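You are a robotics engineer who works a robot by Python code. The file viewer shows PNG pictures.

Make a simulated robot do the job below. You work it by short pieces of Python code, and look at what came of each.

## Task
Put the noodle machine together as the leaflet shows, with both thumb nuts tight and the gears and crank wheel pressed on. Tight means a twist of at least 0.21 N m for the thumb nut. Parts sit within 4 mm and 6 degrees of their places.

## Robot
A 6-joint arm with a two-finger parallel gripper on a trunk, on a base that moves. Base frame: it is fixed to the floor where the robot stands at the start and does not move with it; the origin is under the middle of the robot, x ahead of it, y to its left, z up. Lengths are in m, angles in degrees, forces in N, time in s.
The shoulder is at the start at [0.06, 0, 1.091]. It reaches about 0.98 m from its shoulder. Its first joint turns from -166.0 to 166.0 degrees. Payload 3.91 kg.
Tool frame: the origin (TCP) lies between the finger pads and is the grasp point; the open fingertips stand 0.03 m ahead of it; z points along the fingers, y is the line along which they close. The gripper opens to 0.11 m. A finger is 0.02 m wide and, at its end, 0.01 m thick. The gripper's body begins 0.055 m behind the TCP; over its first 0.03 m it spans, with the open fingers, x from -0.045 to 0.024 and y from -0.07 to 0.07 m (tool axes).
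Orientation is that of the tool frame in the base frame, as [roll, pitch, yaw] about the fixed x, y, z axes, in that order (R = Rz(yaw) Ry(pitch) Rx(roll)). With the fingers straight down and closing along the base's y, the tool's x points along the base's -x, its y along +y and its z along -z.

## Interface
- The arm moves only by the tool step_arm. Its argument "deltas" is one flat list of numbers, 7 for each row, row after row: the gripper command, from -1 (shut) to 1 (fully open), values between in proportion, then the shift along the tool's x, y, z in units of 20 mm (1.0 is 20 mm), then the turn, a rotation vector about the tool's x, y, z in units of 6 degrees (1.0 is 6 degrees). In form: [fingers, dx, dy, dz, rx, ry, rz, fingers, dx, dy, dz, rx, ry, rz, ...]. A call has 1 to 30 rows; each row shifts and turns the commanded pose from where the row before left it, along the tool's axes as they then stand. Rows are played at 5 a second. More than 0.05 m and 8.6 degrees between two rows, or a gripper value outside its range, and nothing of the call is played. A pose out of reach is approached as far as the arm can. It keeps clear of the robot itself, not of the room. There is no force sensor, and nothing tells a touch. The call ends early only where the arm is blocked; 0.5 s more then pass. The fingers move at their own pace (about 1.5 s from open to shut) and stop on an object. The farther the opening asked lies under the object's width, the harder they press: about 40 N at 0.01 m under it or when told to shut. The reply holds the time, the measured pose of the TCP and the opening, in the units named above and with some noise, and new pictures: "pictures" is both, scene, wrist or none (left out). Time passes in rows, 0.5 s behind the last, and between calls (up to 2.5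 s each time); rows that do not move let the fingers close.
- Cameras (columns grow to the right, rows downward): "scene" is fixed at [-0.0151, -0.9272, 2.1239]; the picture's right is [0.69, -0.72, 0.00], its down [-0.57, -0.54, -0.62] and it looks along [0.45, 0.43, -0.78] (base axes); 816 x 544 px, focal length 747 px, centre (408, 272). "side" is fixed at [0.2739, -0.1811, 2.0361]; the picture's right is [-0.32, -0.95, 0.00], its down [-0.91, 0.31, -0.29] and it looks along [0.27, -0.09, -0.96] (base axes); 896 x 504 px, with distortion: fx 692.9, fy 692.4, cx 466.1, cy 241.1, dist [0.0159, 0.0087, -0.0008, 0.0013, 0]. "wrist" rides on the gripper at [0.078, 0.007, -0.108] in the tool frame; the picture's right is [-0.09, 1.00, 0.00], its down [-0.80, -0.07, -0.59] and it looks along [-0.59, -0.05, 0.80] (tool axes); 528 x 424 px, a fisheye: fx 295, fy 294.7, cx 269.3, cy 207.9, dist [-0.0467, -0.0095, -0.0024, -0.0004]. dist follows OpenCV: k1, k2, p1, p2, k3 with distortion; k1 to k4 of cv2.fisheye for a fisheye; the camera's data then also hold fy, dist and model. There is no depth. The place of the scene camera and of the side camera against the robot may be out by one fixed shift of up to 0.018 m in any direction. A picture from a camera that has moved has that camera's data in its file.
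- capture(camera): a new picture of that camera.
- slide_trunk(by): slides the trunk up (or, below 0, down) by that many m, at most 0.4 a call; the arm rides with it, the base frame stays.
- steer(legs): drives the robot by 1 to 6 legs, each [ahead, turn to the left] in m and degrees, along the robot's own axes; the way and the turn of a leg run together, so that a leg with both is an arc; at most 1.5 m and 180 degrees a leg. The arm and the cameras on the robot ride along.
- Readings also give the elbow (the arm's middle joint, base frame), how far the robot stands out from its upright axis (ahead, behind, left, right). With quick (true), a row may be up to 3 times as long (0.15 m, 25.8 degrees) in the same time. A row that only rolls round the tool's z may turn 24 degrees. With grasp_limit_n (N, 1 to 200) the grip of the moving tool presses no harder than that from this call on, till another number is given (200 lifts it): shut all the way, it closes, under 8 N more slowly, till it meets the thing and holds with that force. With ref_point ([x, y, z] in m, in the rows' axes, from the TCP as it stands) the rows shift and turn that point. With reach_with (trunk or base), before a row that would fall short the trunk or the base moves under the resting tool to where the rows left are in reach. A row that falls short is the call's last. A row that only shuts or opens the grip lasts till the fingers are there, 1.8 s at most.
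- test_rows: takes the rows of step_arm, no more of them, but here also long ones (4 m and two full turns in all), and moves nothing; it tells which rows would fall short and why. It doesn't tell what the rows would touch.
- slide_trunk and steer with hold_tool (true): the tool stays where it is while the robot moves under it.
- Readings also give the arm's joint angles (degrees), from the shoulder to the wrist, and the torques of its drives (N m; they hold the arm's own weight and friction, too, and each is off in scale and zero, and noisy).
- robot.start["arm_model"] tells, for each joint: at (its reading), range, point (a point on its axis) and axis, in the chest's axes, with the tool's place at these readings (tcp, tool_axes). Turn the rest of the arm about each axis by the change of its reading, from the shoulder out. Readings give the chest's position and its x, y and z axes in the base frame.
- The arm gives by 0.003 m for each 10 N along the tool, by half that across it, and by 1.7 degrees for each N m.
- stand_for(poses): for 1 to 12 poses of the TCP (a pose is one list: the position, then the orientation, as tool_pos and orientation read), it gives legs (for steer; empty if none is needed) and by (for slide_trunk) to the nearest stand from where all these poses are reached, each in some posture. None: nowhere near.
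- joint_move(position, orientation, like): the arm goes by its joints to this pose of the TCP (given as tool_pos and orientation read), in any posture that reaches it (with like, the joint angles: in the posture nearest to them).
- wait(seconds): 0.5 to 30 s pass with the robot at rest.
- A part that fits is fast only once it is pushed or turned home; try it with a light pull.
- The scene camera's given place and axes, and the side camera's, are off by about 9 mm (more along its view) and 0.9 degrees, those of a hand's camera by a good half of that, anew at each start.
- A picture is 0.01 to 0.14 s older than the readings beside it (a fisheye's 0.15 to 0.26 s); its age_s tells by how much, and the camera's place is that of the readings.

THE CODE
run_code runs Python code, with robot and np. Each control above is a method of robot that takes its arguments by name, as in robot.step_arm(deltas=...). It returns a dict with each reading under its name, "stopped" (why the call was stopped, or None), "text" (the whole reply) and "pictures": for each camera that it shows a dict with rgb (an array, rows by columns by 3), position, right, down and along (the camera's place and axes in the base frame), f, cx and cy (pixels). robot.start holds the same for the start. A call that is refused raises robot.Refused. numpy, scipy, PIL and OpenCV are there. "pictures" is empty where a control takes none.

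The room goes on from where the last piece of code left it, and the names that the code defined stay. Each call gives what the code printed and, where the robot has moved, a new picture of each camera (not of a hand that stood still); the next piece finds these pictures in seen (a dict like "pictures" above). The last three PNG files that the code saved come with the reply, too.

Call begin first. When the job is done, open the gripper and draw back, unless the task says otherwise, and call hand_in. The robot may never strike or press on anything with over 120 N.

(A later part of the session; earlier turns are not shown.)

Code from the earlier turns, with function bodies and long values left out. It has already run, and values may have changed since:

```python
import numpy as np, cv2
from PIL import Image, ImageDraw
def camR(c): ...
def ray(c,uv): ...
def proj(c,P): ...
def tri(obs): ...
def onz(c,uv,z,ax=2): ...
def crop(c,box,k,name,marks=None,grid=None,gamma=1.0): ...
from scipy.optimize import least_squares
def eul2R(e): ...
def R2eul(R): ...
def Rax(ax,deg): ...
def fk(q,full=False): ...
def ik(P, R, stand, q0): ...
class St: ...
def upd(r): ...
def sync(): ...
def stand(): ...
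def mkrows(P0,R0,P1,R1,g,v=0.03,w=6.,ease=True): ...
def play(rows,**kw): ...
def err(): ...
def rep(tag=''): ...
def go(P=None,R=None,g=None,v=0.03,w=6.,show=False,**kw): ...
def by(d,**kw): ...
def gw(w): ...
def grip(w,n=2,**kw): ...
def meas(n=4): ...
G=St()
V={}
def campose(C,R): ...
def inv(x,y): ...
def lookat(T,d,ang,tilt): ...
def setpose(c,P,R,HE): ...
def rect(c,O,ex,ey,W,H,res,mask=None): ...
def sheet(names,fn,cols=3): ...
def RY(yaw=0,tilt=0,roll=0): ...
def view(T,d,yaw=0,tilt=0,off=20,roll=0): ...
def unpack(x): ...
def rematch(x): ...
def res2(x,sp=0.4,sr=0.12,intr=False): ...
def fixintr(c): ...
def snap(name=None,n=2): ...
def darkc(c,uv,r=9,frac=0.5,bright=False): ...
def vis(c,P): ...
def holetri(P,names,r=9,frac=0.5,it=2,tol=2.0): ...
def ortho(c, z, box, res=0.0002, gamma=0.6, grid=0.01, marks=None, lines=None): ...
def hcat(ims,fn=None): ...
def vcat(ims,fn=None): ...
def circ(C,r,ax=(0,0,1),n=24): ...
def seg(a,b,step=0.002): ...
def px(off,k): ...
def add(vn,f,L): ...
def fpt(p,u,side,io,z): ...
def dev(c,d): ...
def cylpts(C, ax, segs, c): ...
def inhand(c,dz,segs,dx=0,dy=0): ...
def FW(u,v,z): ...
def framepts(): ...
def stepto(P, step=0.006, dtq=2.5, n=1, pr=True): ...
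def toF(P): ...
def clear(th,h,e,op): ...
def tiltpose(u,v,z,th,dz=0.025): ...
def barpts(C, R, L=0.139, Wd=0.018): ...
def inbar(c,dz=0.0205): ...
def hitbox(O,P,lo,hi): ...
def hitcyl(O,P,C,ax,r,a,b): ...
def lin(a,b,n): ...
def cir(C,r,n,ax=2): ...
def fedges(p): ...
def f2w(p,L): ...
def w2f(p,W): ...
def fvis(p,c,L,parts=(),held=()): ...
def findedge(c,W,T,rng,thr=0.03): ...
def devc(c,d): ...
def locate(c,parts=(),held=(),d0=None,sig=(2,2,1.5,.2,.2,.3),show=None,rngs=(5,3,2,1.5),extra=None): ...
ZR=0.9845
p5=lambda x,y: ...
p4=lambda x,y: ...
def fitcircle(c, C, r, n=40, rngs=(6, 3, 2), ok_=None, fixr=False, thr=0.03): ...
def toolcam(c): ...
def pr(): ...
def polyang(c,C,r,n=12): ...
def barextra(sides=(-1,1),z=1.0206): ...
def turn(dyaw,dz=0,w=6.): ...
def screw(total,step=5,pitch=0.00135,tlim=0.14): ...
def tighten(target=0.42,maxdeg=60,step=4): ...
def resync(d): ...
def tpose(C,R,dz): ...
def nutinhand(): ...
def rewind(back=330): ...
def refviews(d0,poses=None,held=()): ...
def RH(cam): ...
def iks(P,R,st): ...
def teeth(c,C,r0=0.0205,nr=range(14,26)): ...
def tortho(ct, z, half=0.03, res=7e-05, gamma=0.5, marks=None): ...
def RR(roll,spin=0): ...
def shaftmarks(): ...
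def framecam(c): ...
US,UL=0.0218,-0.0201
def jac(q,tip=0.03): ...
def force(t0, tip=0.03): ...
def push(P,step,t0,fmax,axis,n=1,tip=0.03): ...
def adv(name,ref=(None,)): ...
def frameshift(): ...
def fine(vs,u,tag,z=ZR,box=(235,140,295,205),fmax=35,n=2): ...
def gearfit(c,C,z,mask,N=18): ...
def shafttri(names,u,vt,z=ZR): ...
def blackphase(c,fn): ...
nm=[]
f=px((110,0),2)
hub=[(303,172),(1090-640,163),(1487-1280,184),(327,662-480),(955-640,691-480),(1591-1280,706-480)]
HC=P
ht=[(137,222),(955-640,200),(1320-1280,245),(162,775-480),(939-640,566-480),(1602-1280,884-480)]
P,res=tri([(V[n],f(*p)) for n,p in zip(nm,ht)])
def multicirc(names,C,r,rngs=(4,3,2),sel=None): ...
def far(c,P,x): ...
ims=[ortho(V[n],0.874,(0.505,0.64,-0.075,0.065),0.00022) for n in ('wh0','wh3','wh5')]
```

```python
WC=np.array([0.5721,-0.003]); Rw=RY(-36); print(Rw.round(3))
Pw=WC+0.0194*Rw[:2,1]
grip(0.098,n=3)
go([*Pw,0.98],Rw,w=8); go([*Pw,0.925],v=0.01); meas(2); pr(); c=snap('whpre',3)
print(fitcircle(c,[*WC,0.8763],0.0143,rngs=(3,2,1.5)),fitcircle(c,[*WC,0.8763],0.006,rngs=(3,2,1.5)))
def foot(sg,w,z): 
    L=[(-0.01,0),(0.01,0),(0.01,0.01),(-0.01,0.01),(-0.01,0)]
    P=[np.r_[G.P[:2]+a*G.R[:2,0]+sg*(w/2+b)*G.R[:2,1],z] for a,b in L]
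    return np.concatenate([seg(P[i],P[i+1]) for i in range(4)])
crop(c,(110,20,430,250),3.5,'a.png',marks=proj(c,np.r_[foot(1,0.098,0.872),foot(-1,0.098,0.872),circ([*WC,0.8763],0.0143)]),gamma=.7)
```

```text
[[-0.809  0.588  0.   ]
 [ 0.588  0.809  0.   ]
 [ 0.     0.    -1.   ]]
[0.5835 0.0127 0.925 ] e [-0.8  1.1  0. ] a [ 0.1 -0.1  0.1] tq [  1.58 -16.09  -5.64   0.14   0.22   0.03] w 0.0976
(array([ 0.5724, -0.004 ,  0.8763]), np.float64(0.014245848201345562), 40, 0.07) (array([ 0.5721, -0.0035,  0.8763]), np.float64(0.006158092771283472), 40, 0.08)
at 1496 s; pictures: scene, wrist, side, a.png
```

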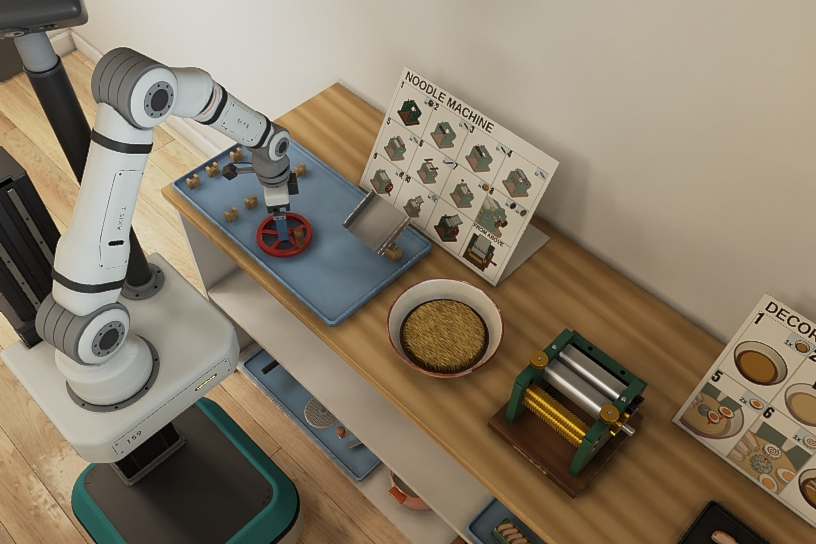

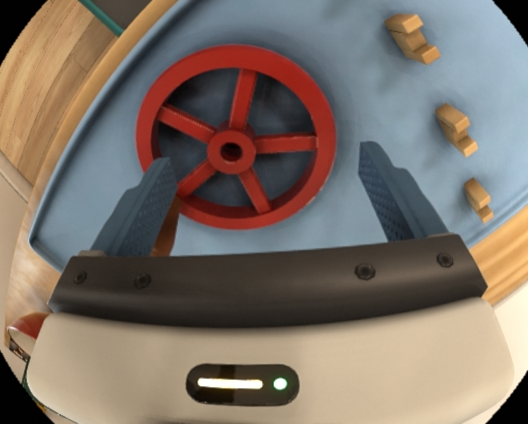

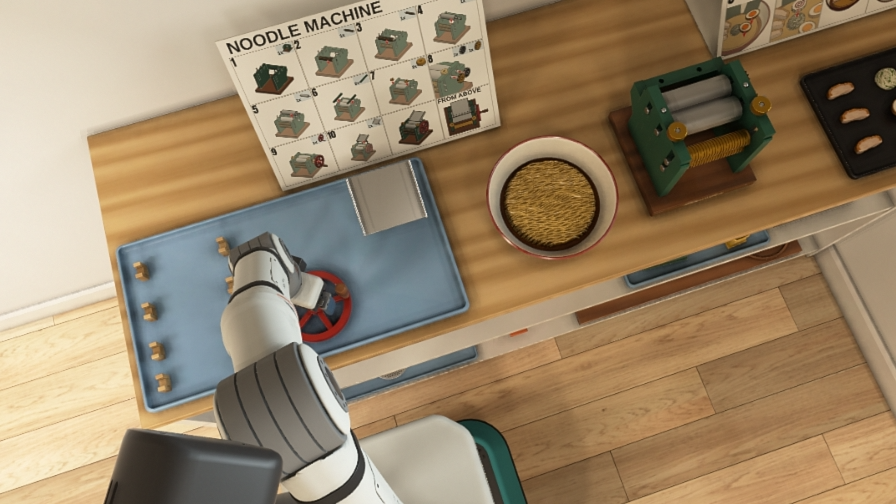

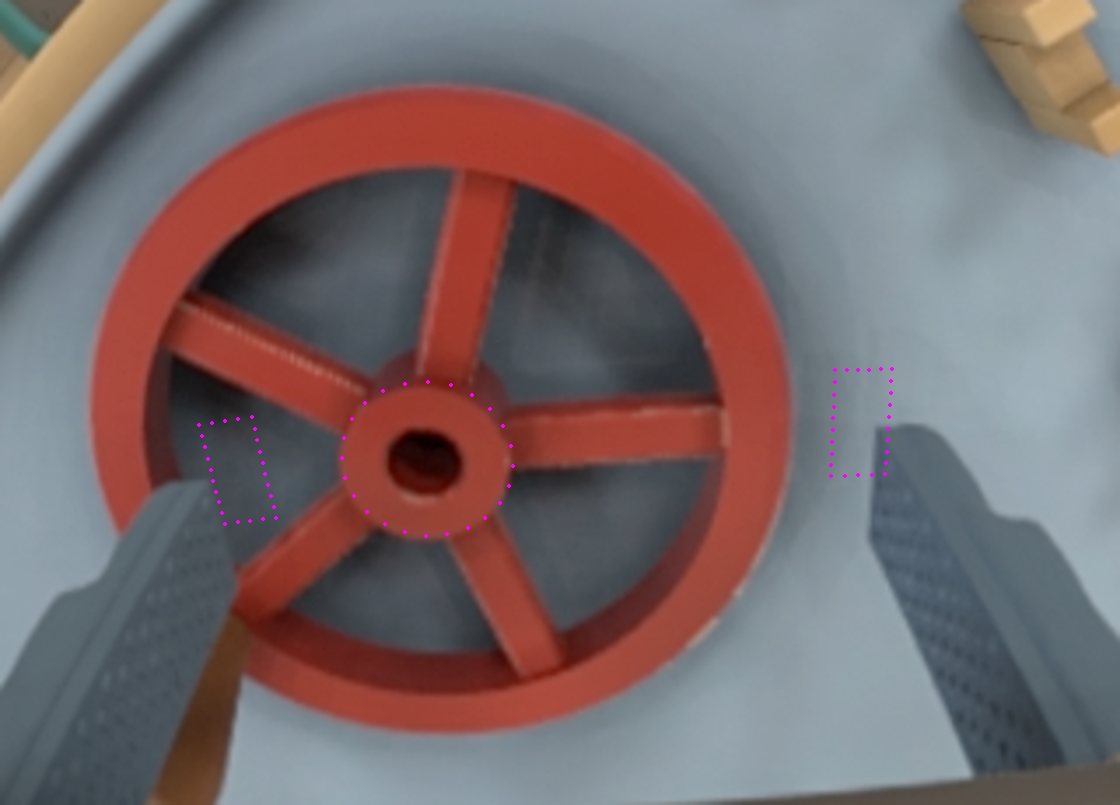

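```python
WC=np.array([0.5723,-0.0037]); Pw=WC+0.0194*Rw[:2,1]
go([*Pw,0.909],v=0.005)
ok=stepto([*Pw,0.8912],step=0.003,dtq=2.0)
if ok:
    grip(0.087,n=3); meas(1); pr()
    for w in (0.083,0.079,0.075): grip(w,n=3); meas(1); pr()
    play([[-1,0,0,0,0,0,0]]*4); meas(2); pr(); tw0=G.tq.copy(); c0=snap('whg',3)
    go([*Pw,0.90],v=0.003); meas(2); pr(); c=snap('whup',3)
    hcat([crop(x,(90,30,410,260),3,None,gamma=.7) for x in (c0,c)],'a.png')
```

```text
[0.5837 0.012  0.906 ] e [-0.9 -0.1 -0.7] a [ 0.1 -0.1  0.1] tq [  1.48 -16.45  -5.14   0.14   0.18   0.  ] w 0.0976
[0.5837 0.012  0.9031] e [ 0.2  0.6 -0.2] a [ 0.1 -0.1  0.1] tq [  1.36 -16.75  -5.15   0.14   0.21   0.01] w 0.0976
[0.5837 0.012  0.9001] e [ 0.9  0.4 -0.4] a [ 0.1 -0.1  0.1] tq [  1.65 -16.67  -4.99   0.12   0.19  -0.01] w 0.0976
[0.5837 0.012  0.8971] e [ 0.2  0.  -0.3] a [ 0.1 -0.1  0.1] tq [  1.64 -16.78  -4.98   0.18   0.16   0.02] w 0.0976
[0.5837 0.012  0.8942] e [-0.5  1.   0. ] a [ 0.1 -0.1  0.1] tq [  1.62 -16.48  -5.02   0.14   0.24   0.01] w 0.0976
[0.5837 0.012  0.8912] e [0.5 0.1 0. ] a [ 0.1 -0.1  0.1] tq [  1.66 -16.57  -4.91   0.18   0.2    0.02] w 0.0976
[0.5837 0.012  0.8912] e [ 0.6  0.2 -0.2] a [ 0.1 -0.1  0.1] tq [  1.7  -16.55  -5.1    0.14   0.21   0.  ] w 0.0867
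[0.5837 0.012  0.8912] e [ 0.5  0.5 -0.3] a [0.1 0.  0.1] tq [  2.09 -16.56  -5.25  -0.01   0.12  -0.02] w 0.0838
[0.5837 0.012  0.8912] e [ 0.6  0.5 -0.3] a [ 0.1 -0.1  0.1] tq [  1.47 -16.41  -5.11   0.28   0.2    0.02] w 0.0838
[0.5837 0.012  0.8912] e [ 0.6  0.5 -0.3] a [ 0.1 -0.1  0.1] tq [  1.36 -16.87  -4.69   0.01  -0.01   0.11] w 0.0836
[0.5837 0.012  0.8912] e [ 0.6  0.5 -0.3] a [ 0.1 -0.1  0.1] tq [  1.64 -16.39  -5.18   0.29   0.31   0.  ] w 0.0835
[0.5837 0.012  0.9   ] e [-0.2  0.9 -3.2] a [ 0.4 -0.2  0.2] tq [  1.6  -18.69  -6.47   0.08   0.28   0.04] w 0.0835
at 1532 s; pictures: scene, wrist, side, a.png
```

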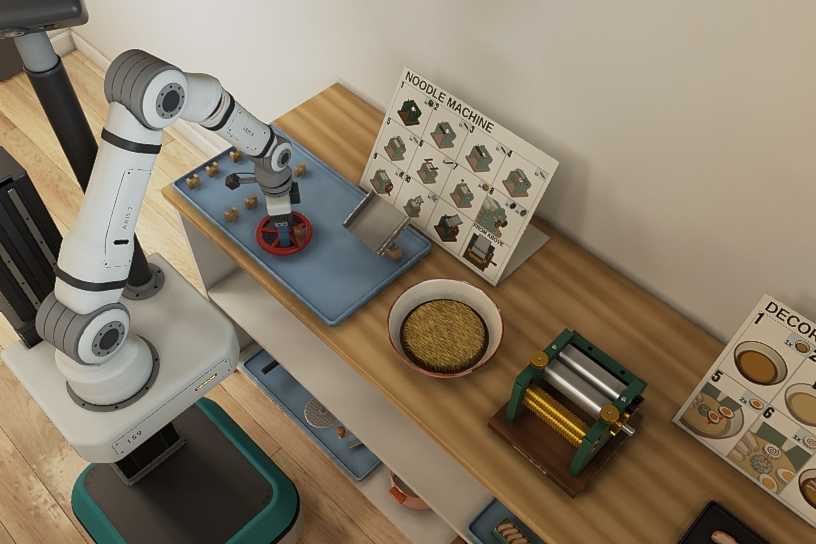

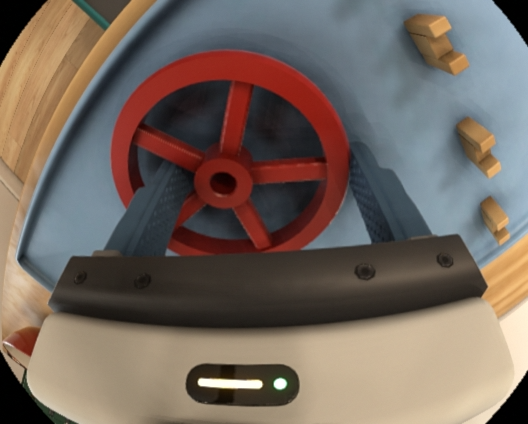

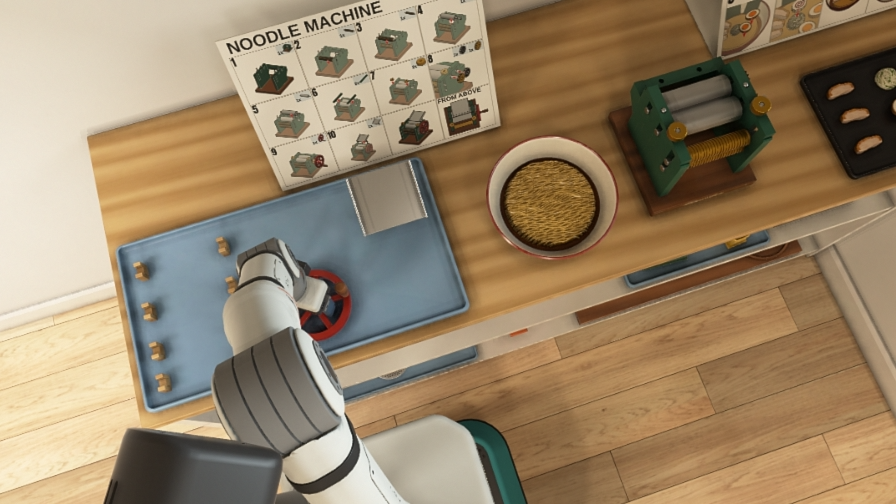

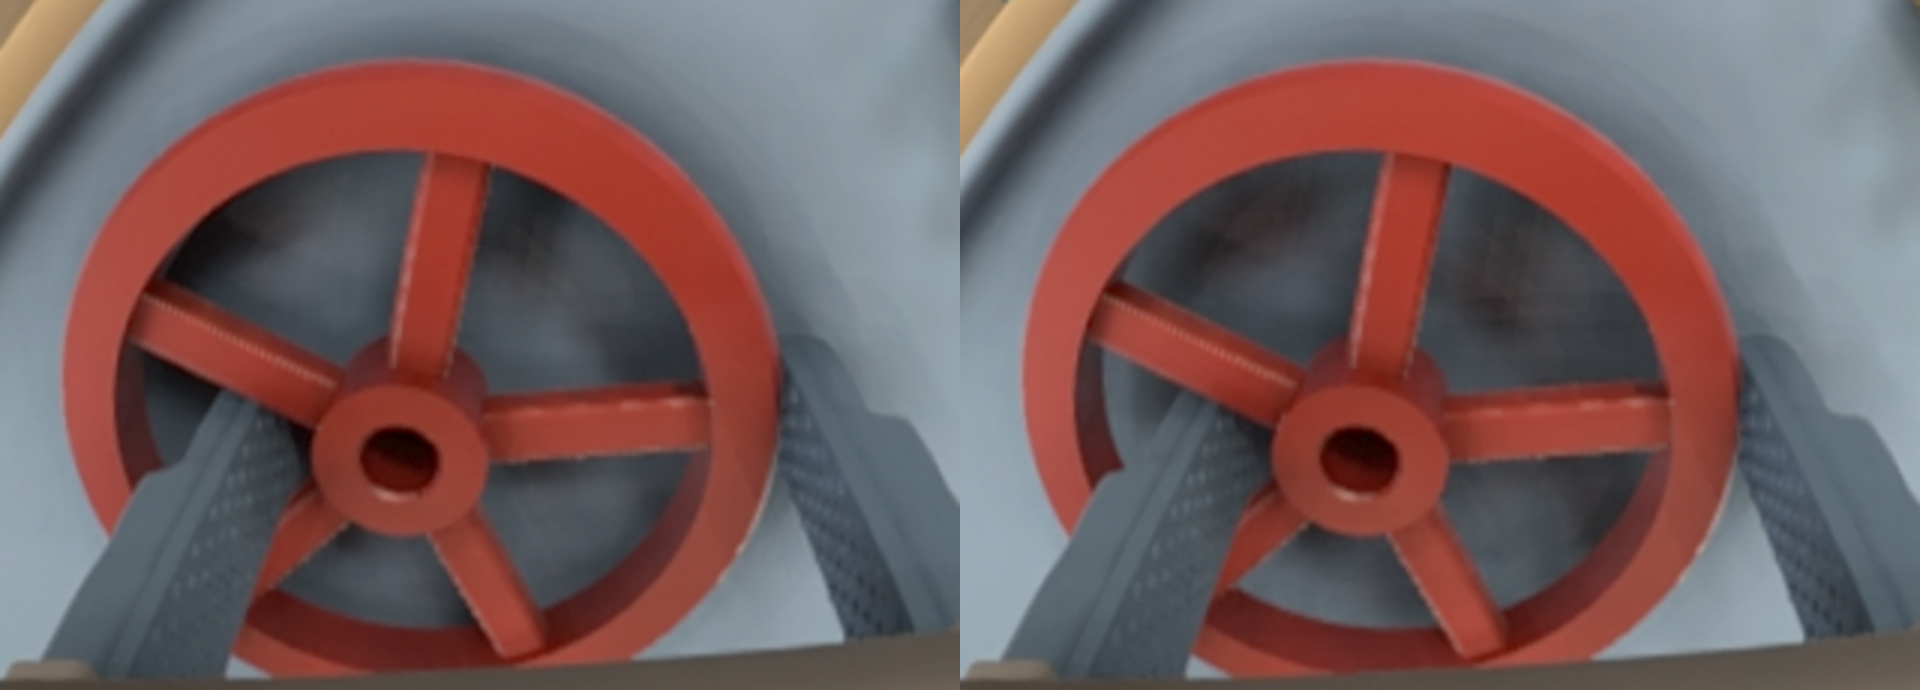

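```python
go([*Pw,1.0],v=0.015); meas(1); c=snap('whup2',3)
def wheelinhand(c,zh=0.0149):
    ct=toolcam(c)
    a=fitcircle(ct,[0,-0.019,zh],0.0143,rngs=(3,2,1.5),ok_=lambda P:P[:,0]<0.006); b=fitcircle(ct,[0,-0.019,zh],0.0062,rngs=(3,2,1.5))
    r=fitcircle(ct,[0,-0.019,zh+0.0025],0.0496,n=80,rngs=(3,2,1.5),ok_=lambda P:P[:,0]>0.005)
    print('hub',a,'\nbore',b,'\nrim in',r)
wheelinhand(V['whg']); wheelinhand(c)
go([0.585,-0.01,1.10],v=0.02); go([0.60,-0.03,1.15],RR(0,36),w=5); rep(); print(RR(0,36).round(2))
r=upd(robot.steer(legs=[[0.77,0]])); meas(2); sync(); print(stand()); rep()
c=snap('wh_t',3); wheelinhand(c)
```

```text
hub (array([-0.0011, -0.0203,  0.0149]), np.float64(0.014384583677773736), 27, 0.06) 
bore (array([-0.0005, -0.02  ,  0.0149]), np.float64(0.006323461436749983), 40, 0.07) 
rim in (array([-0.0014, -0.0204,  0.0174]), np.float64(0.05080238694802642), 37, 0.04)
hub (array([-0.0008, -0.02  ,  0.0149]), np.float64(0.014246011460121529), 26, 0.12) 
bore (array([-0.0003, -0.0199,  0.0149]), np.float64(0.006423400011748608), 39, 0.05) 
rim in (array([-0.0011, -0.0202,  0.0174]), np.float64(0.05094525366708399), 36, 0.05)
 cmd [ 0.6  -0.03  1.15] err mm [ 0.2 -0.1 -2.6] deg [ 0.06 -0.42  0.11] w 0.0835 q [-96.  14.   0. 100.   0.  66.  42.] tq [  1.3  -15.97  -0.31 -10.49  -0.14   0.18   0.05]
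[[-0.8  0.6  0. ]
 [ 0.6  0.8  0. ]
 [ 0.   0.  -1. ]]
(0.1022, -0.7755, -91.1, 1.0906)
 cmd [ 0.5867 -0.7968  1.1455] err mm [0. 0. 0.] deg [0. 0. 0.] w 0.0832 q [-96.  14.   0. 100.   0.  65.  41.] tq [  1.68 -15.36  -0.46 -10.8    0.02   0.23   0.04]
hub (array([-0.0011, -0.0204,  0.0149]), np.float64(0.014221672961161565), 26, 0.06) 
bore (array([-0.0004, -0.02  ,  0.0149]), np.float64(0.006355233272385095), 38, 0.06) 
rim in (array([-0.0012, -0.0204,  0.0174]), np.float64(0.05079985935338417), 37, 0.11)
at 1567 s; pictures: scene, wrist, side
```

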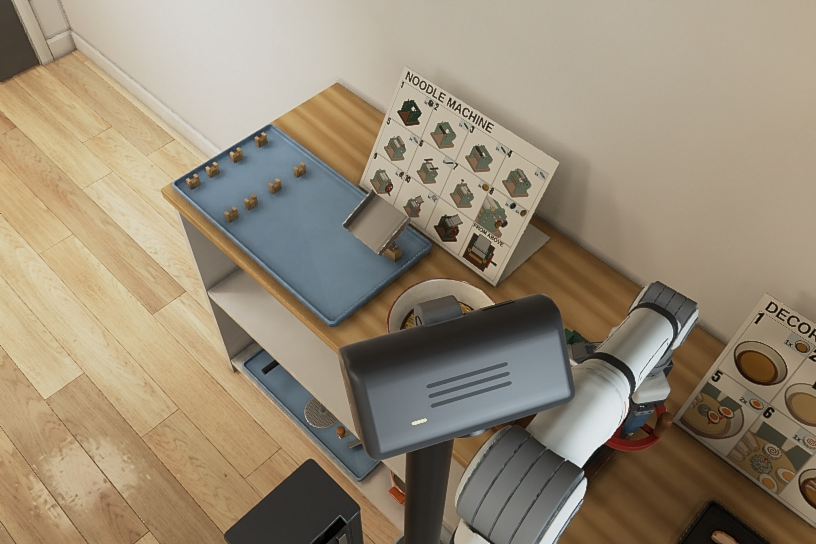

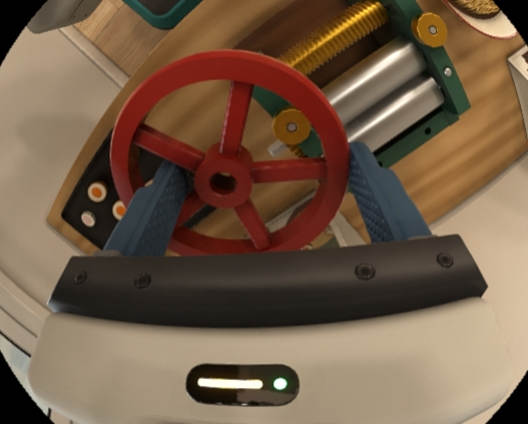

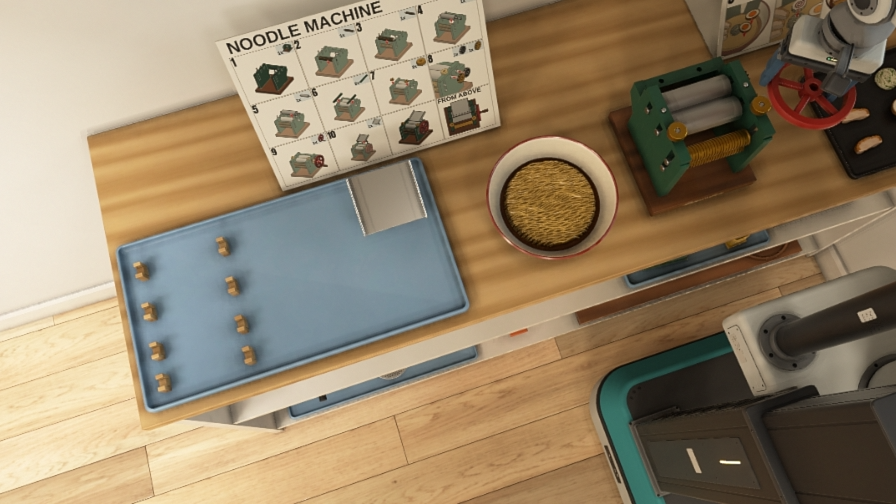

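```python
HB=np.array([-0.0009,-0.0202,0.0])
def WP(u,v,z,R): return FW(u,v,z)-R@HB
go(FW(0,-0.17,1.15),RR(0,36),v=0.02)
go(FW(-0.005,-0.18,1.11),RR(45,36),w=4)
go(FW(-0.008,-0.185,1.05),RR(80,36),w=4)
R9=RR(90,36)
go(WP(UL,-0.18,ZR,R9),R9,w=4,v=0.012); meas(3); pr(); print(G.q)
c=snap('wh_a',3); wheelinhand(c)
crop(c,(90,0,410,260),3.5,'a.png',marks=proj(c,shaftmarks()),gamma=.6)
```

```text
[ 0.644  -0.896   1.0014] e [-0.9 -0.7  2.4] a [-0.3  0.1  0. ] tq [  1.52 -24.16  -6.21   1.8    2.47   0.11] w 0.0832
[-65.1  56.2   0.   87.8  69.2 104.1 -20.6]
hub (array([-0.0012, -0.0203,  0.0149]), np.float64(0.01422500265476987), 26, 0.09) 
bore (array([-0.0011, -0.0197,  0.0149]), np.float64(0.006655595648820352), 40, 0.11) 
rim in (array([-0.0018, -0.0202,  0.0174]), np.float64(0.051272410261639124), 36, 0.1)
at 1582 s; pictures: scene, wrist, side, a.png
```

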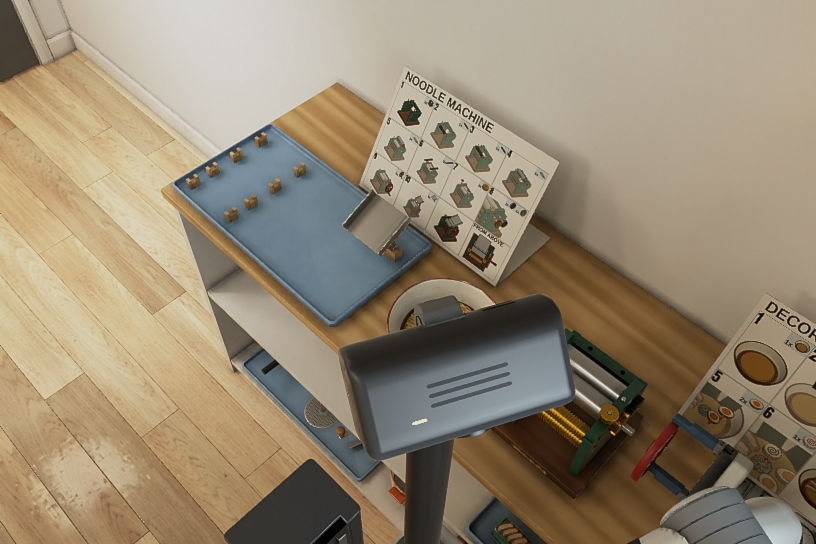

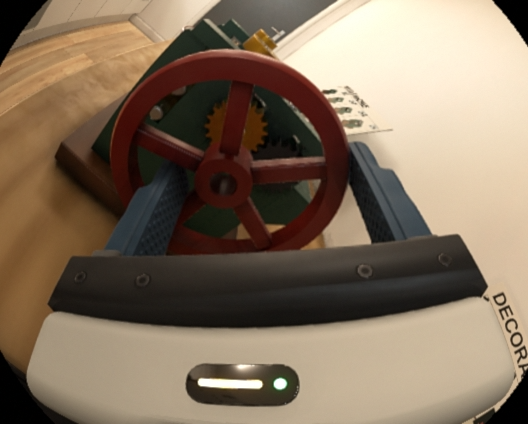

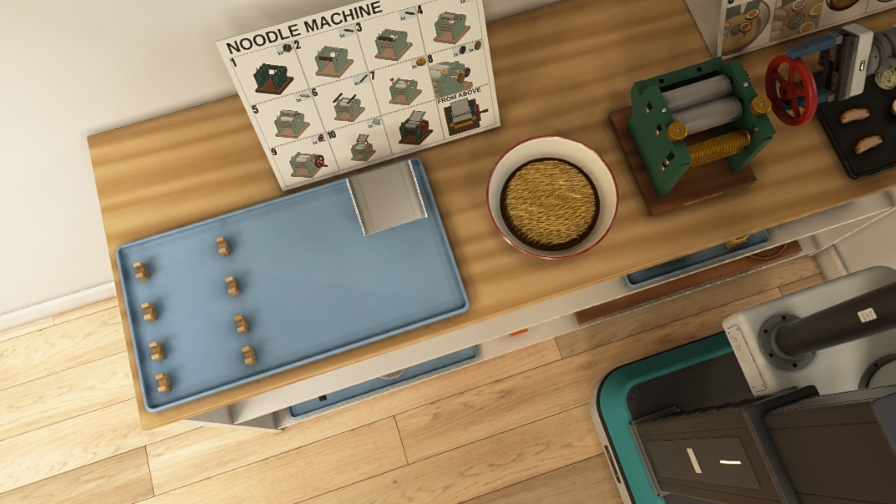

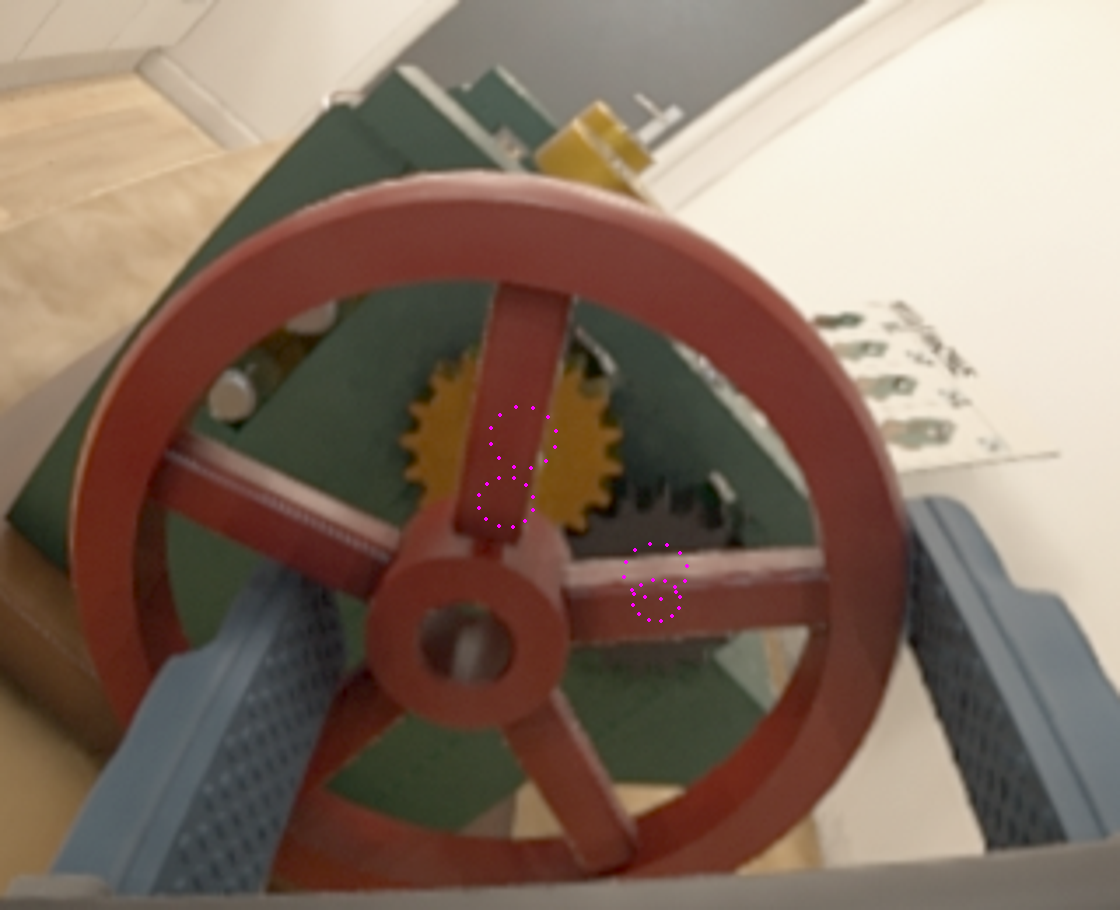

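```python
names=[]; P0=WP(UL,-0.16,ZR,R9)
for i,(dx,dy,dz) in enumerate([(-0.008,-0.022,0),(-0.008,0.022,0),(-0.02,0.022,-0.005),(-0.02,-0.024,-0.005),(-0.01,-0.018,0.003)]):
    go(P0+R9@np.array([dx,dy,dz]),R9,v=0.008); meas(2); c=snap('wh_b%d'%i,3); names.append('wh_b%d'%i); pr()
ims=[]
for n in names:
    c=V[n]; m=proj(c,shaftmarks()); cx,cy=m[:12].mean(0)
    ims.append(crop(c,(cx-38,cy-45,cx+38,cy+35),5,None,marks=m,gamma=.6))
hcat(ims,'a.png')
```

```text
[ 0.6379 -0.8759  0.9789] e [-0.8 -0.6  2. ] a [-0.3  0.1 -0.1] tq [  1.76 -23.68  -5.65   1.66   2.53   0.12] w 0.0832
[ 0.6638 -0.8763  1.0145] e [ 0.2 -1.2  1.4] a [-0.3  0.1 -0.1] tq [  1.64 -24.18  -6.64   1.92   2.36   0.15] w 0.0832
[ 0.6734 -0.8815  1.0074] e [ 0.1 -0.7  2.9] a [-0.3  0.  -0.1] tq [  1.54 -24.77  -6.81   1.96   2.34   0.15] w 0.0832
[ 0.6463 -0.8811  0.9702] e [ 0.1 -0.4  1. ] a [-0.3  0.1 -0.1] tq [  1.48 -24.34  -5.8    1.68   2.52   0.12] w 0.0832
[ 0.6419 -0.873   0.9809] e [ 0.4 -0.5  1. ] a [-0.3  0.1 -0.1] tq [  1.59 -23.92  -5.82   1.67   2.54   0.09] w 0.0832
at 1601 s; pictures: scene, wrist, side, a.png
```

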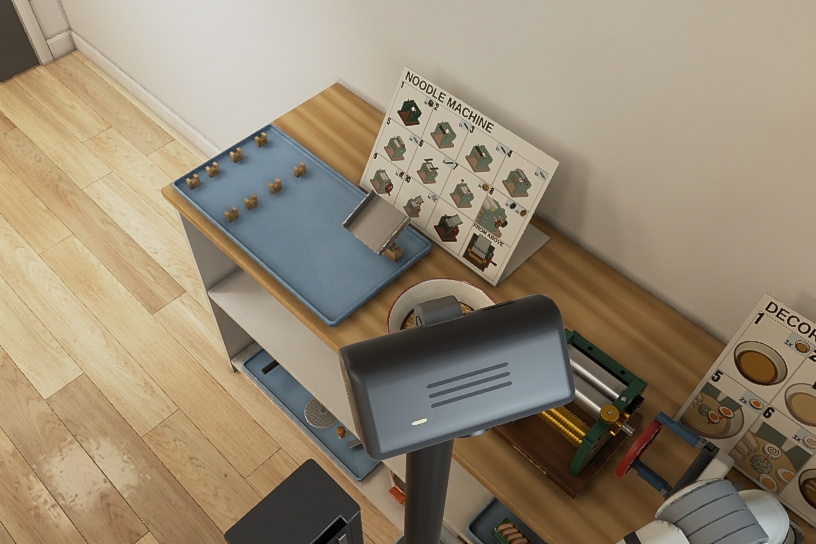

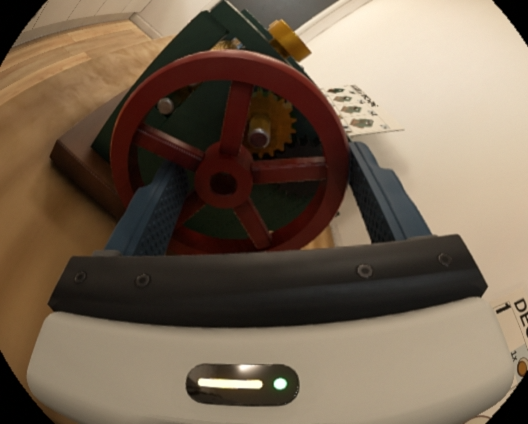

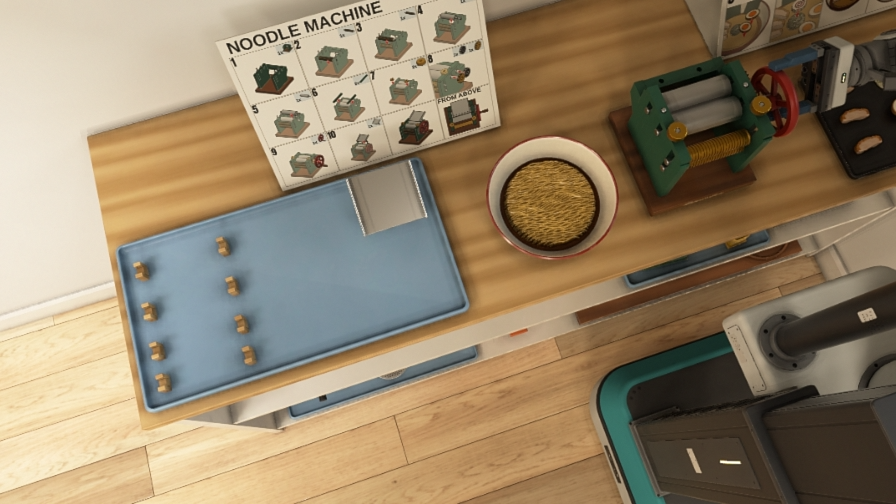

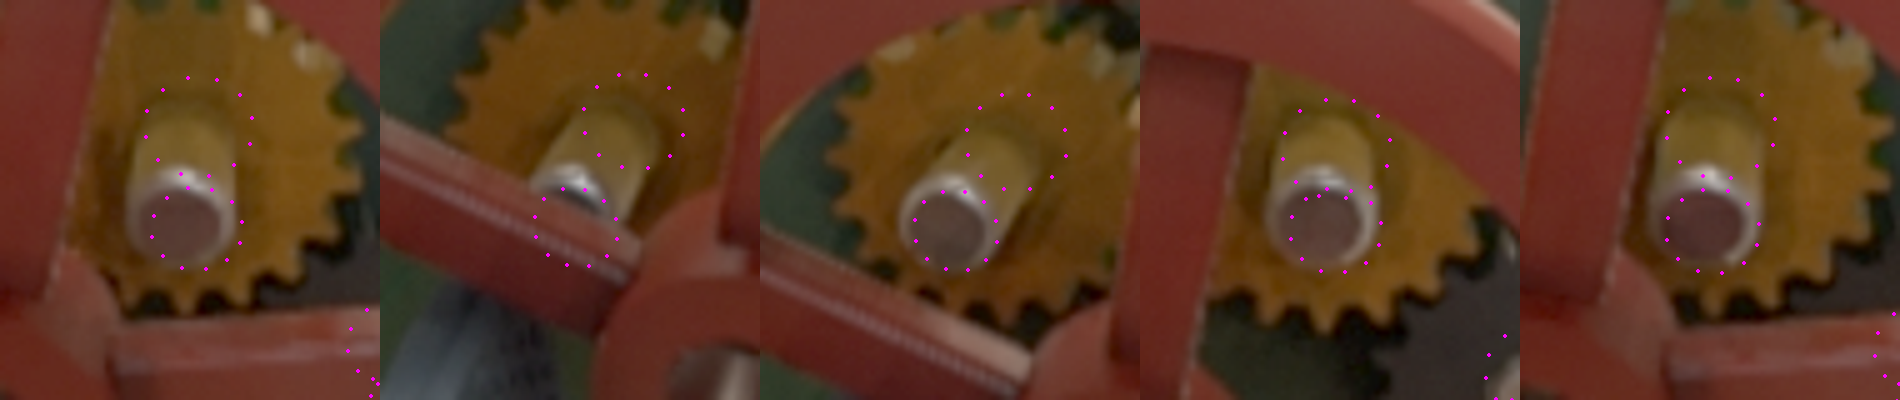

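```python
pk={0:(180,227),2:(186,229),3:(183,226),4:(181,226)}; obs=[]
for i,p in pk.items():
    c=V[names[i]]; m=proj(c,shaftmarks()); cx,cy=m[:12].mean(0); uv=px((int(cx-38),int(cy-45)),5)(*p); cf=framecam(c); obs.append((cf,uv))
    print(i,onz(cf,uv,0.1145).round(4),onz(cf,uv,0.1165).round(4), fitcircle(cf,onz(cf,uv,0.1145),0.0046,rngs=(2,1.5,1.2)))
print(tri(obs))
# same pick in the earlier gear views for comparison of radius
for n in ['gB_b0','gB_b3','gB_done2','g_b0']:
    print(n,fitcircle(framecam(V[n]),[UL,ZR,0.1145],0.0046,rngs=(2,1.5,1.2)))
for n in names+['wh_a']:
    print(n,gearfit(framecam(V[n]),(UL,ZR),0.0935,lambda im:(im[:,1]>1.9*im[:,2]+4)&(im[:,0]>im[:,1]*1.2)&(im[:,0]<im[:,1]*2.1)))
```

```text
0 [-0.0202  0.9828  0.1145] [-0.0208  0.9834  0.1165] (array([-0.02  ,  0.9823,  0.1145]), np.float64(0.004936451064527216), 40, 0.16)
2 [-0.02    0.9832  0.1145] [-0.0202  0.9841  0.1165] (array([-0.02  ,  0.9825,  0.1145]), np.float64(0.004958576314016135), 40, 0.1)
3 [-0.0202  0.9835  0.1145] [-0.0207  0.9839  0.1165] (array([-0.0202,  0.9828,  0.1145]), np.float64(0.0049983249456103974), 40, 0.1)
4 [-0.0201  0.9835  0.1145] [-0.0207  0.9841  0.1165] (array([-0.0201,  0.9837,  0.1145]), np.float64(0.00436410537794392), 40, 0.08)
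(array([-0.0201,  0.9833,  0.1146]), [array([ 0.6, -0.4]), array([-0. , -0.2]), array([-0.2,  0.4]), array([-0.4,  0.3])])
gB_b0 (array([-0.02  ,  0.9835,  0.1145]), np.float64(0.005468865795070185), 34, 0.12)
gB_b3 (array([-0.0192,  0.9836,  0.1145]), np.float64(0.0049567843934544146), 37, 0.09)
gB_done2 (array([-0.0188,  0.984 ,  0.1145]), np.float64(0.0050055992511517594), 39, 0.11)
g_b0 (array([-0.0194,  0.9843,  0.1145]), np.float64(0.004692180190346001), 27, 0.09)
wh_b0 (array([-0.0187,  0.9901]), 0.016, 16, 2.3)
wh_b1 (array([-0.0281,  0.9908]), 0.0124, 14, -11.7)
wh_b2 (array([-0.0241,  0.9889]), 0.0161, 22, 8.0)
wh_b3 (array([-0.0145,  0.9843]), 0.0123, 17, 7.6)
wh_b4 (array([-0.0174,  0.9916]), 0.0155, 16, 2.2)
wh_a (array([-0.0197,  0.9898]), 0.0132, 23, 2.3)
at 1601 s; pictures: none, as the robot has not moved
```

```python
UW,ZW=-0.0201,0.9833
go(WP(UW,-0.157,ZW,R9),R9,v=0.006); go(WP(UW,-0.152,ZW,R9),R9,v=0.002); meas(3); t0=G.tq.copy()
def finew(vs,tag,du=0,dz=0,fmax=35,n=2,box=(185,135,265,220)):
    ims=[]
    for v in vs:
        play(mkrows(G.P,G.R,WP(UW+du,v,ZW+dz,R9),G.R,G.g,v=0.002,ease=False)); meas(n); F=force(t0); c=snap(None,2); e,a=err()
        print('cmd %.4f act'%v,(toF(G.mP+R9@HB)*1000).round(1),'a',a.round(1),'F',F.round(1),'J7 %.2f'%(G.tq[6]-t0[6]),'w',G.w)
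        im=crop(c,box,3,None,gamma=.55); ImageDraw.Draw(im).text((2,2),'%.1f %.1fN'%(v*1000,F[1]),fill=(255,255,0)); ims.append(im); V['%s_%.4f'%(tag,v)]=c
        if abs(F[1])>fmax: print('limit'); break
    return ims
def show(ims,fn='a.png',k=6): vcat([hcat(ims[i:i+k]) for i in range(0,len(ims),k)],fn)
ims=finew(np.arange(-0.150,-0.1299,0.002),'Win',fmax=4,n=1); show(ims)
```

```text
cmd -0.1500 act [ -20.4 -149.5  984.5] a [-0.3  0.2 -0.1] F [ 0.1 -0.2 -0.1] J7 0.01 w 0.0832
cmd -0.1480 act [ -20.4 -147.6  984.1] a [-0.3  0.1 -0.1] F [0.2 0.5 0.1] J7 -0.01 w 0.0832
cmd -0.1460 act [ -20.4 -146.4  984.5] a [-0.3  0.1 -0.1] F [-0.1  0.   0.2] J7 0.02 w 0.0832
cmd -0.1440 act [ -20.3 -142.8  983.7] a [-0.4  0.  -0.1] F [0.7 0.5 2.8] J7 0.02 w 0.0832
cmd -0.1420 act [ -19.3 -142.2  984.4] a [-0.5  0.  -0.1] F [-0.6  0.8  3.2] J7 0.04 w 0.0832
cmd -0.1400 act [ -20.3 -140.7  984.3] a [-0.4  0.  -0.2] F [-0.6  0.7  3.2] J7 0.03 w 0.0832
cmd -0.1380 act [ -20.  -138.2  985. ] a [-0.5  0.  -0. ] F [0.2 1.2 3.5] J7 0.05 w 0.0832
cmd -0.1360 act [ -21.1 -135.9  984.4] a [-0.3  0.  -0.1] F [-0.   0.3  0.1] J7 -0.01 w 0.0832
cmd -0.1340 act [ -20.3 -134.   985.4] a [-0.2  0.  -0.2] F [0.6 0.8 1.3] J7 -0.06 w 0.0832
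cmd -0.1320 act [ -20.4 -132.8  985.4] a [-0.3  0.1 -0.2] F [0.7 0.5 1.7] J7 -0.01 w 0.0832
cmd -0.1300 act [ -21.4 -131.5  985. ] a [-0.3  0.  -0.1] F [-0.1  0.1 -0. ] J7 -0.04 w 0.0832
at 1626 s; pictures: scene, wrist, side, a.png
```

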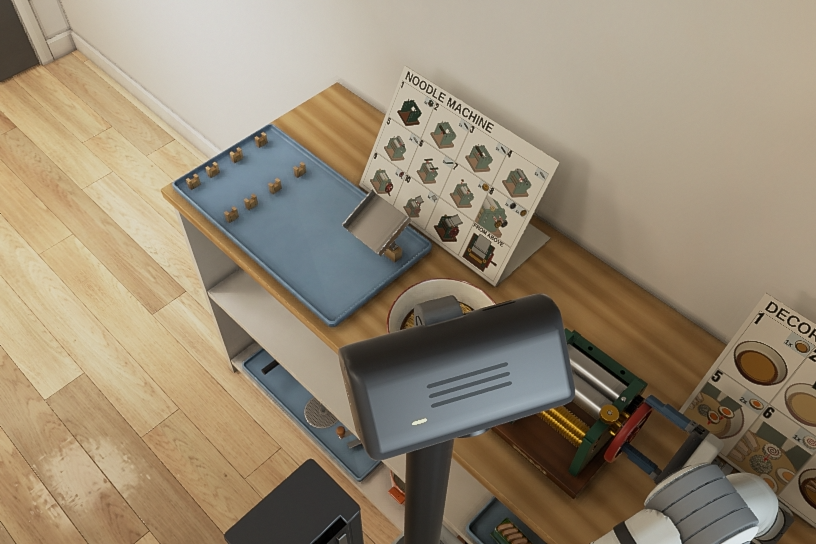

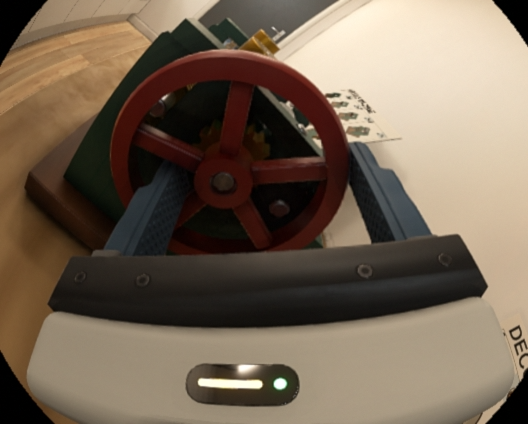

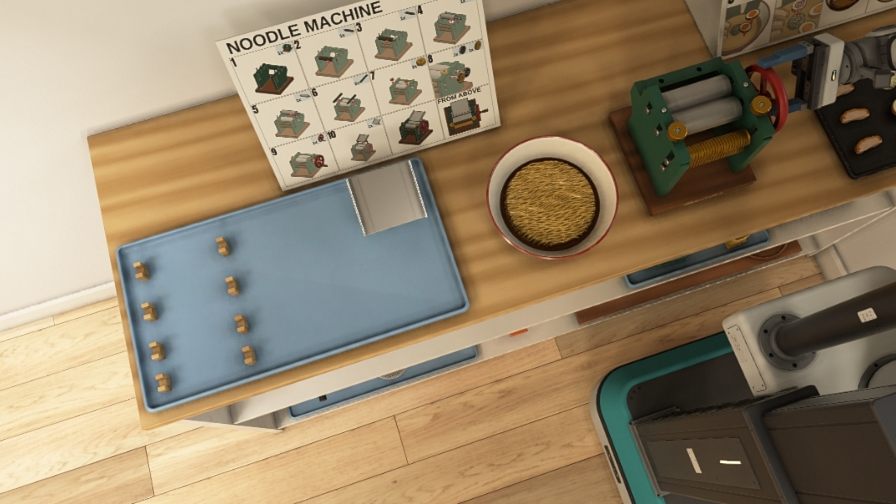

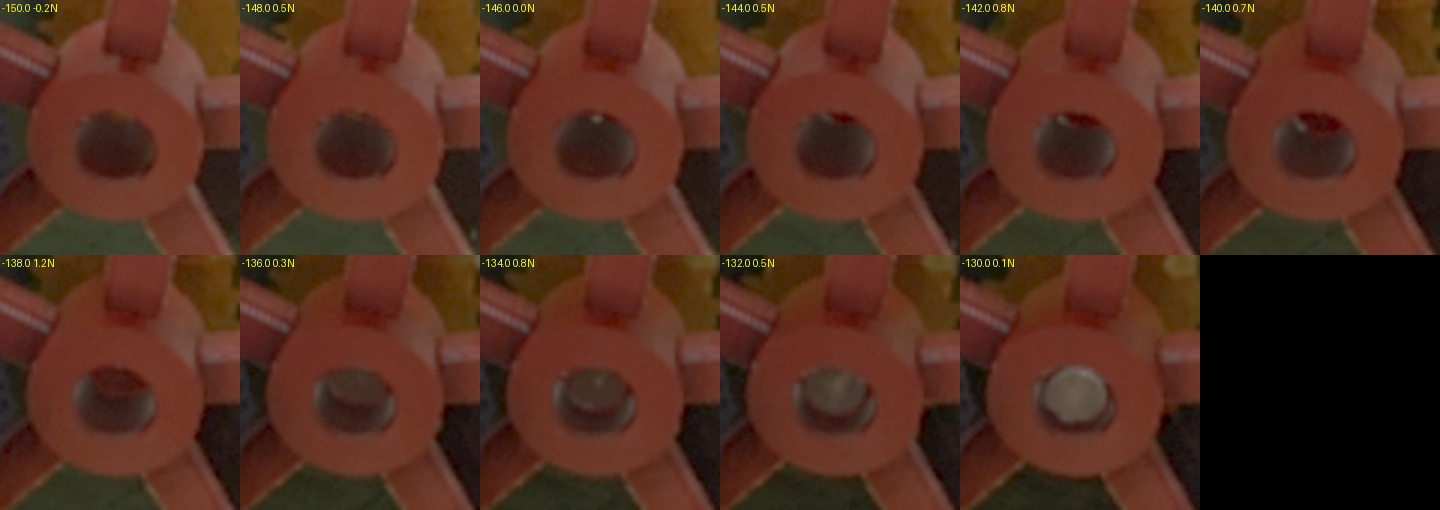

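```python
ZW=0.9828
ims=finew(np.arange(-0.129,-0.1199,0.001),'Win',fmax=9)
v=toF(G.P)[1]
for i in range(3):
    if force(t0)[1]>19: break
    v+=0.0025; ims+=finew([v],'Win',fmax=30)
show(ims); frameshift()
```

```text
cmd -0.1290 act [ -21.5 -131.   984.7] a [-0.2  0.  -0.2] F [-1.2  0.3 -0.3] J7 0.01 w 0.0832
cmd -0.1280 act [ -20.2 -129.   985. ] a [-0.3  0.2 -0.1] F [0.  0.1 0.3] J7 0.01 w 0.0832
cmd -0.1270 act [ -20.6 -128.4  984.7] a [-0.3  0.2 -0.1] F [ 0.   0.2 -0.1] J7 -0.01 w 0.0832
cmd -0.1260 act [ -20.5 -125.7  985. ] a [-0.3  0.2 -0.1] F [ 0.   0.5 -0.1] J7 -0.02 w 0.0832
cmd -0.1250 act [ -20.3 -125.8  985.2] a [-0.1  0.  -0.1] F [ 0.2  3.6 -0.9] J7 -0.01 w 0.0832
cmd -0.1240 act [ -20.3 -125.8  985.2] a [-0.1  0.  -0.1] F [-0.3  4.6 -1.3] J7 -0.01 w 0.0832
cmd -0.1230 act [ -20.4 -125.8  985.2] a [-0.1  0.  -0.2] F [-2.8  6.  -1.2] J7 0.05 w 0.0832
cmd -0.1220 act [ -20.5 -125.8  985.2] a [-0.1  0.  -0.2] F [-2.7  9.3 -1. ] J7 0.05 w 0.0836
limit
cmd -0.1195 act [ -20.5 -125.8  985.2] a [-0.1  0.1 -0.4] F [-0.6 13.9 -0.8] J7 0.02 w 0.0834
cmd -0.1170 act [ -20.4 -125.8  985.3] a [-0.2  0.1 -0.3] F [-0.1 20.2 -0.8] J7 0.04 w 0.0834
   frame shift px -0.02 -0.03 0.98
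at 1650 s; pictures: scene, wrist, side, a.png
```

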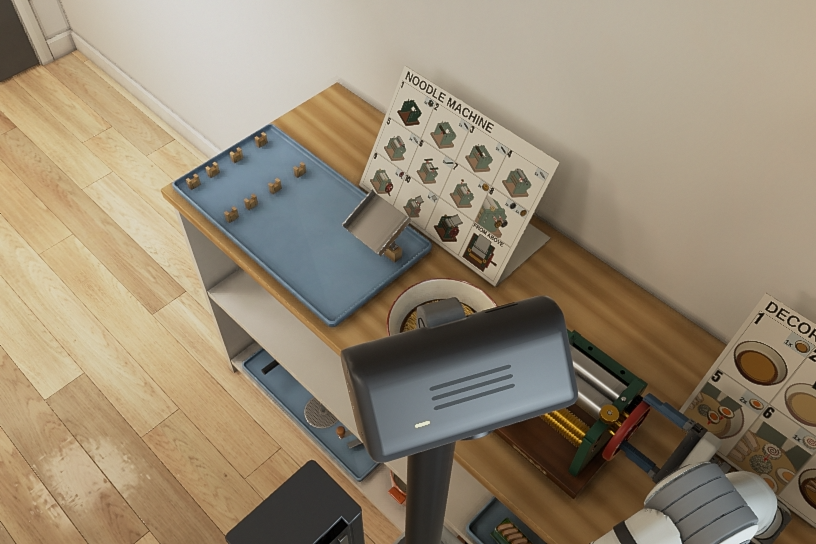

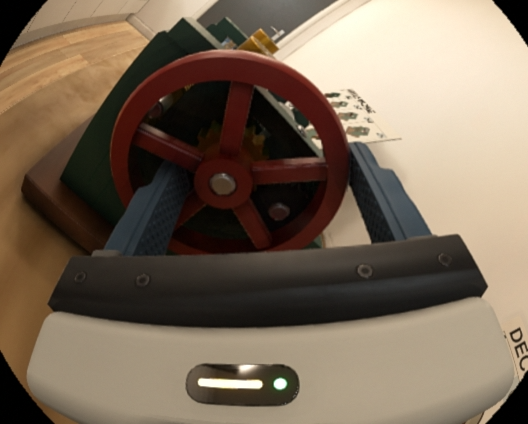

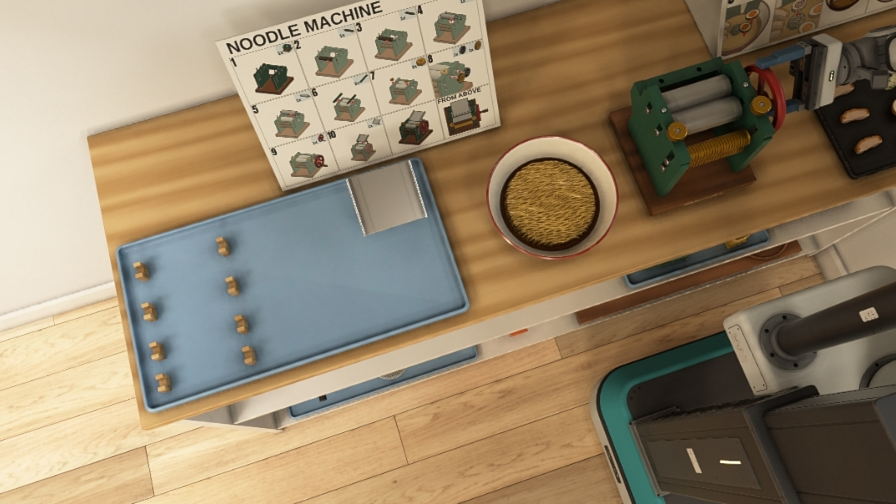

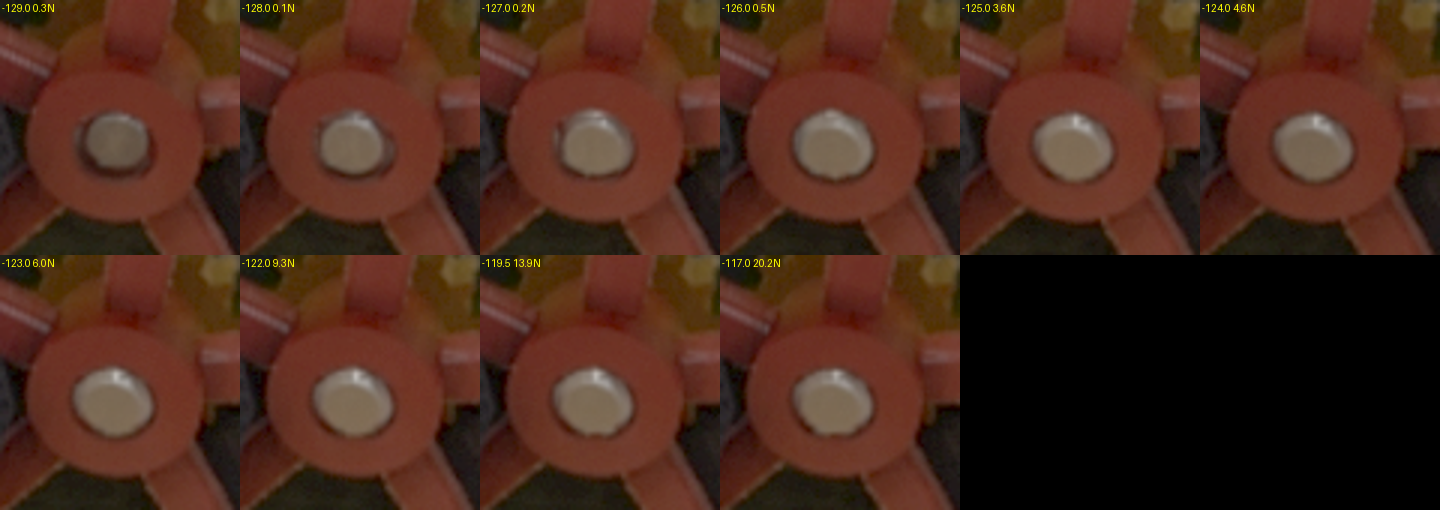

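```python
ims=finew([-0.120,-0.124,-0.126],'Wout')
for v in [-0.127,-0.1275,-0.128,-0.1285]:
    ims+=finew([v],'Wout')
    if force(t0)[1]<-2.6: break
for dz in [-0.0006,0,0.0006,0.0002]:
    ims+=finew([v],'Wlat',dz=dz,du=0.0002)
show(ims)
```

```text
cmd -0.1200 act [ -20.4 -125.7  985.3] a [-0.2  0.1 -0.3] F [ 0.1 14.2 -0.7] J7 -0.03 w 0.0834
cmd -0.1240 act [ -20.4 -125.7  985.3] a [-0.2  0.1 -0.3] F [ 0.2  5.2 -0.9] J7 -0.06 w 0.0834
cmd -0.1260 act [ -20.5 -125.7  985.3] a [-0.2  0.1 -0.3] F [-3.6 -0.  -1.8] J7 0.04 w 0.0834
cmd -0.1270 act [ -20.6 -125.7  985.3] a [-0.2  0.1 -0.3] F [-2.8 -1.7 -1.3] J7 0.02 w 0.0834
cmd -0.1275 act [ -20.9 -125.8  985.3] a [-0.3  0.1 -0.3] F [-3.5 -3.2 -2.5] J7 -0.01 w 0.0834
cmd -0.1275 act [ -20.9 -125.9  985.3] a [-0.3  0.  -0.3] F [-4.  -2.5 -2.3] J7 0.09 w 0.0834
cmd -0.1275 act [ -20.9 -125.9  985.3] a [-0.3  0.  -0.3] F [-2.8 -2.2 -2.5] J7 0.07 w 0.0834
cmd -0.1275 act [ -20.9 -125.9  985.3] a [-0.2  0.  -0.4] F [-1.2 -2.2  2.3] J7 0.10 w 0.0834
cmd -0.1275 act [ -20.8 -126.   985.3] a [-0.2  0.  -0.3] F [-0.4 -1.8  3.4] J7 0.07 w 0.0834
at 1672 s; pictures: scene, wrist, side, a.png
```

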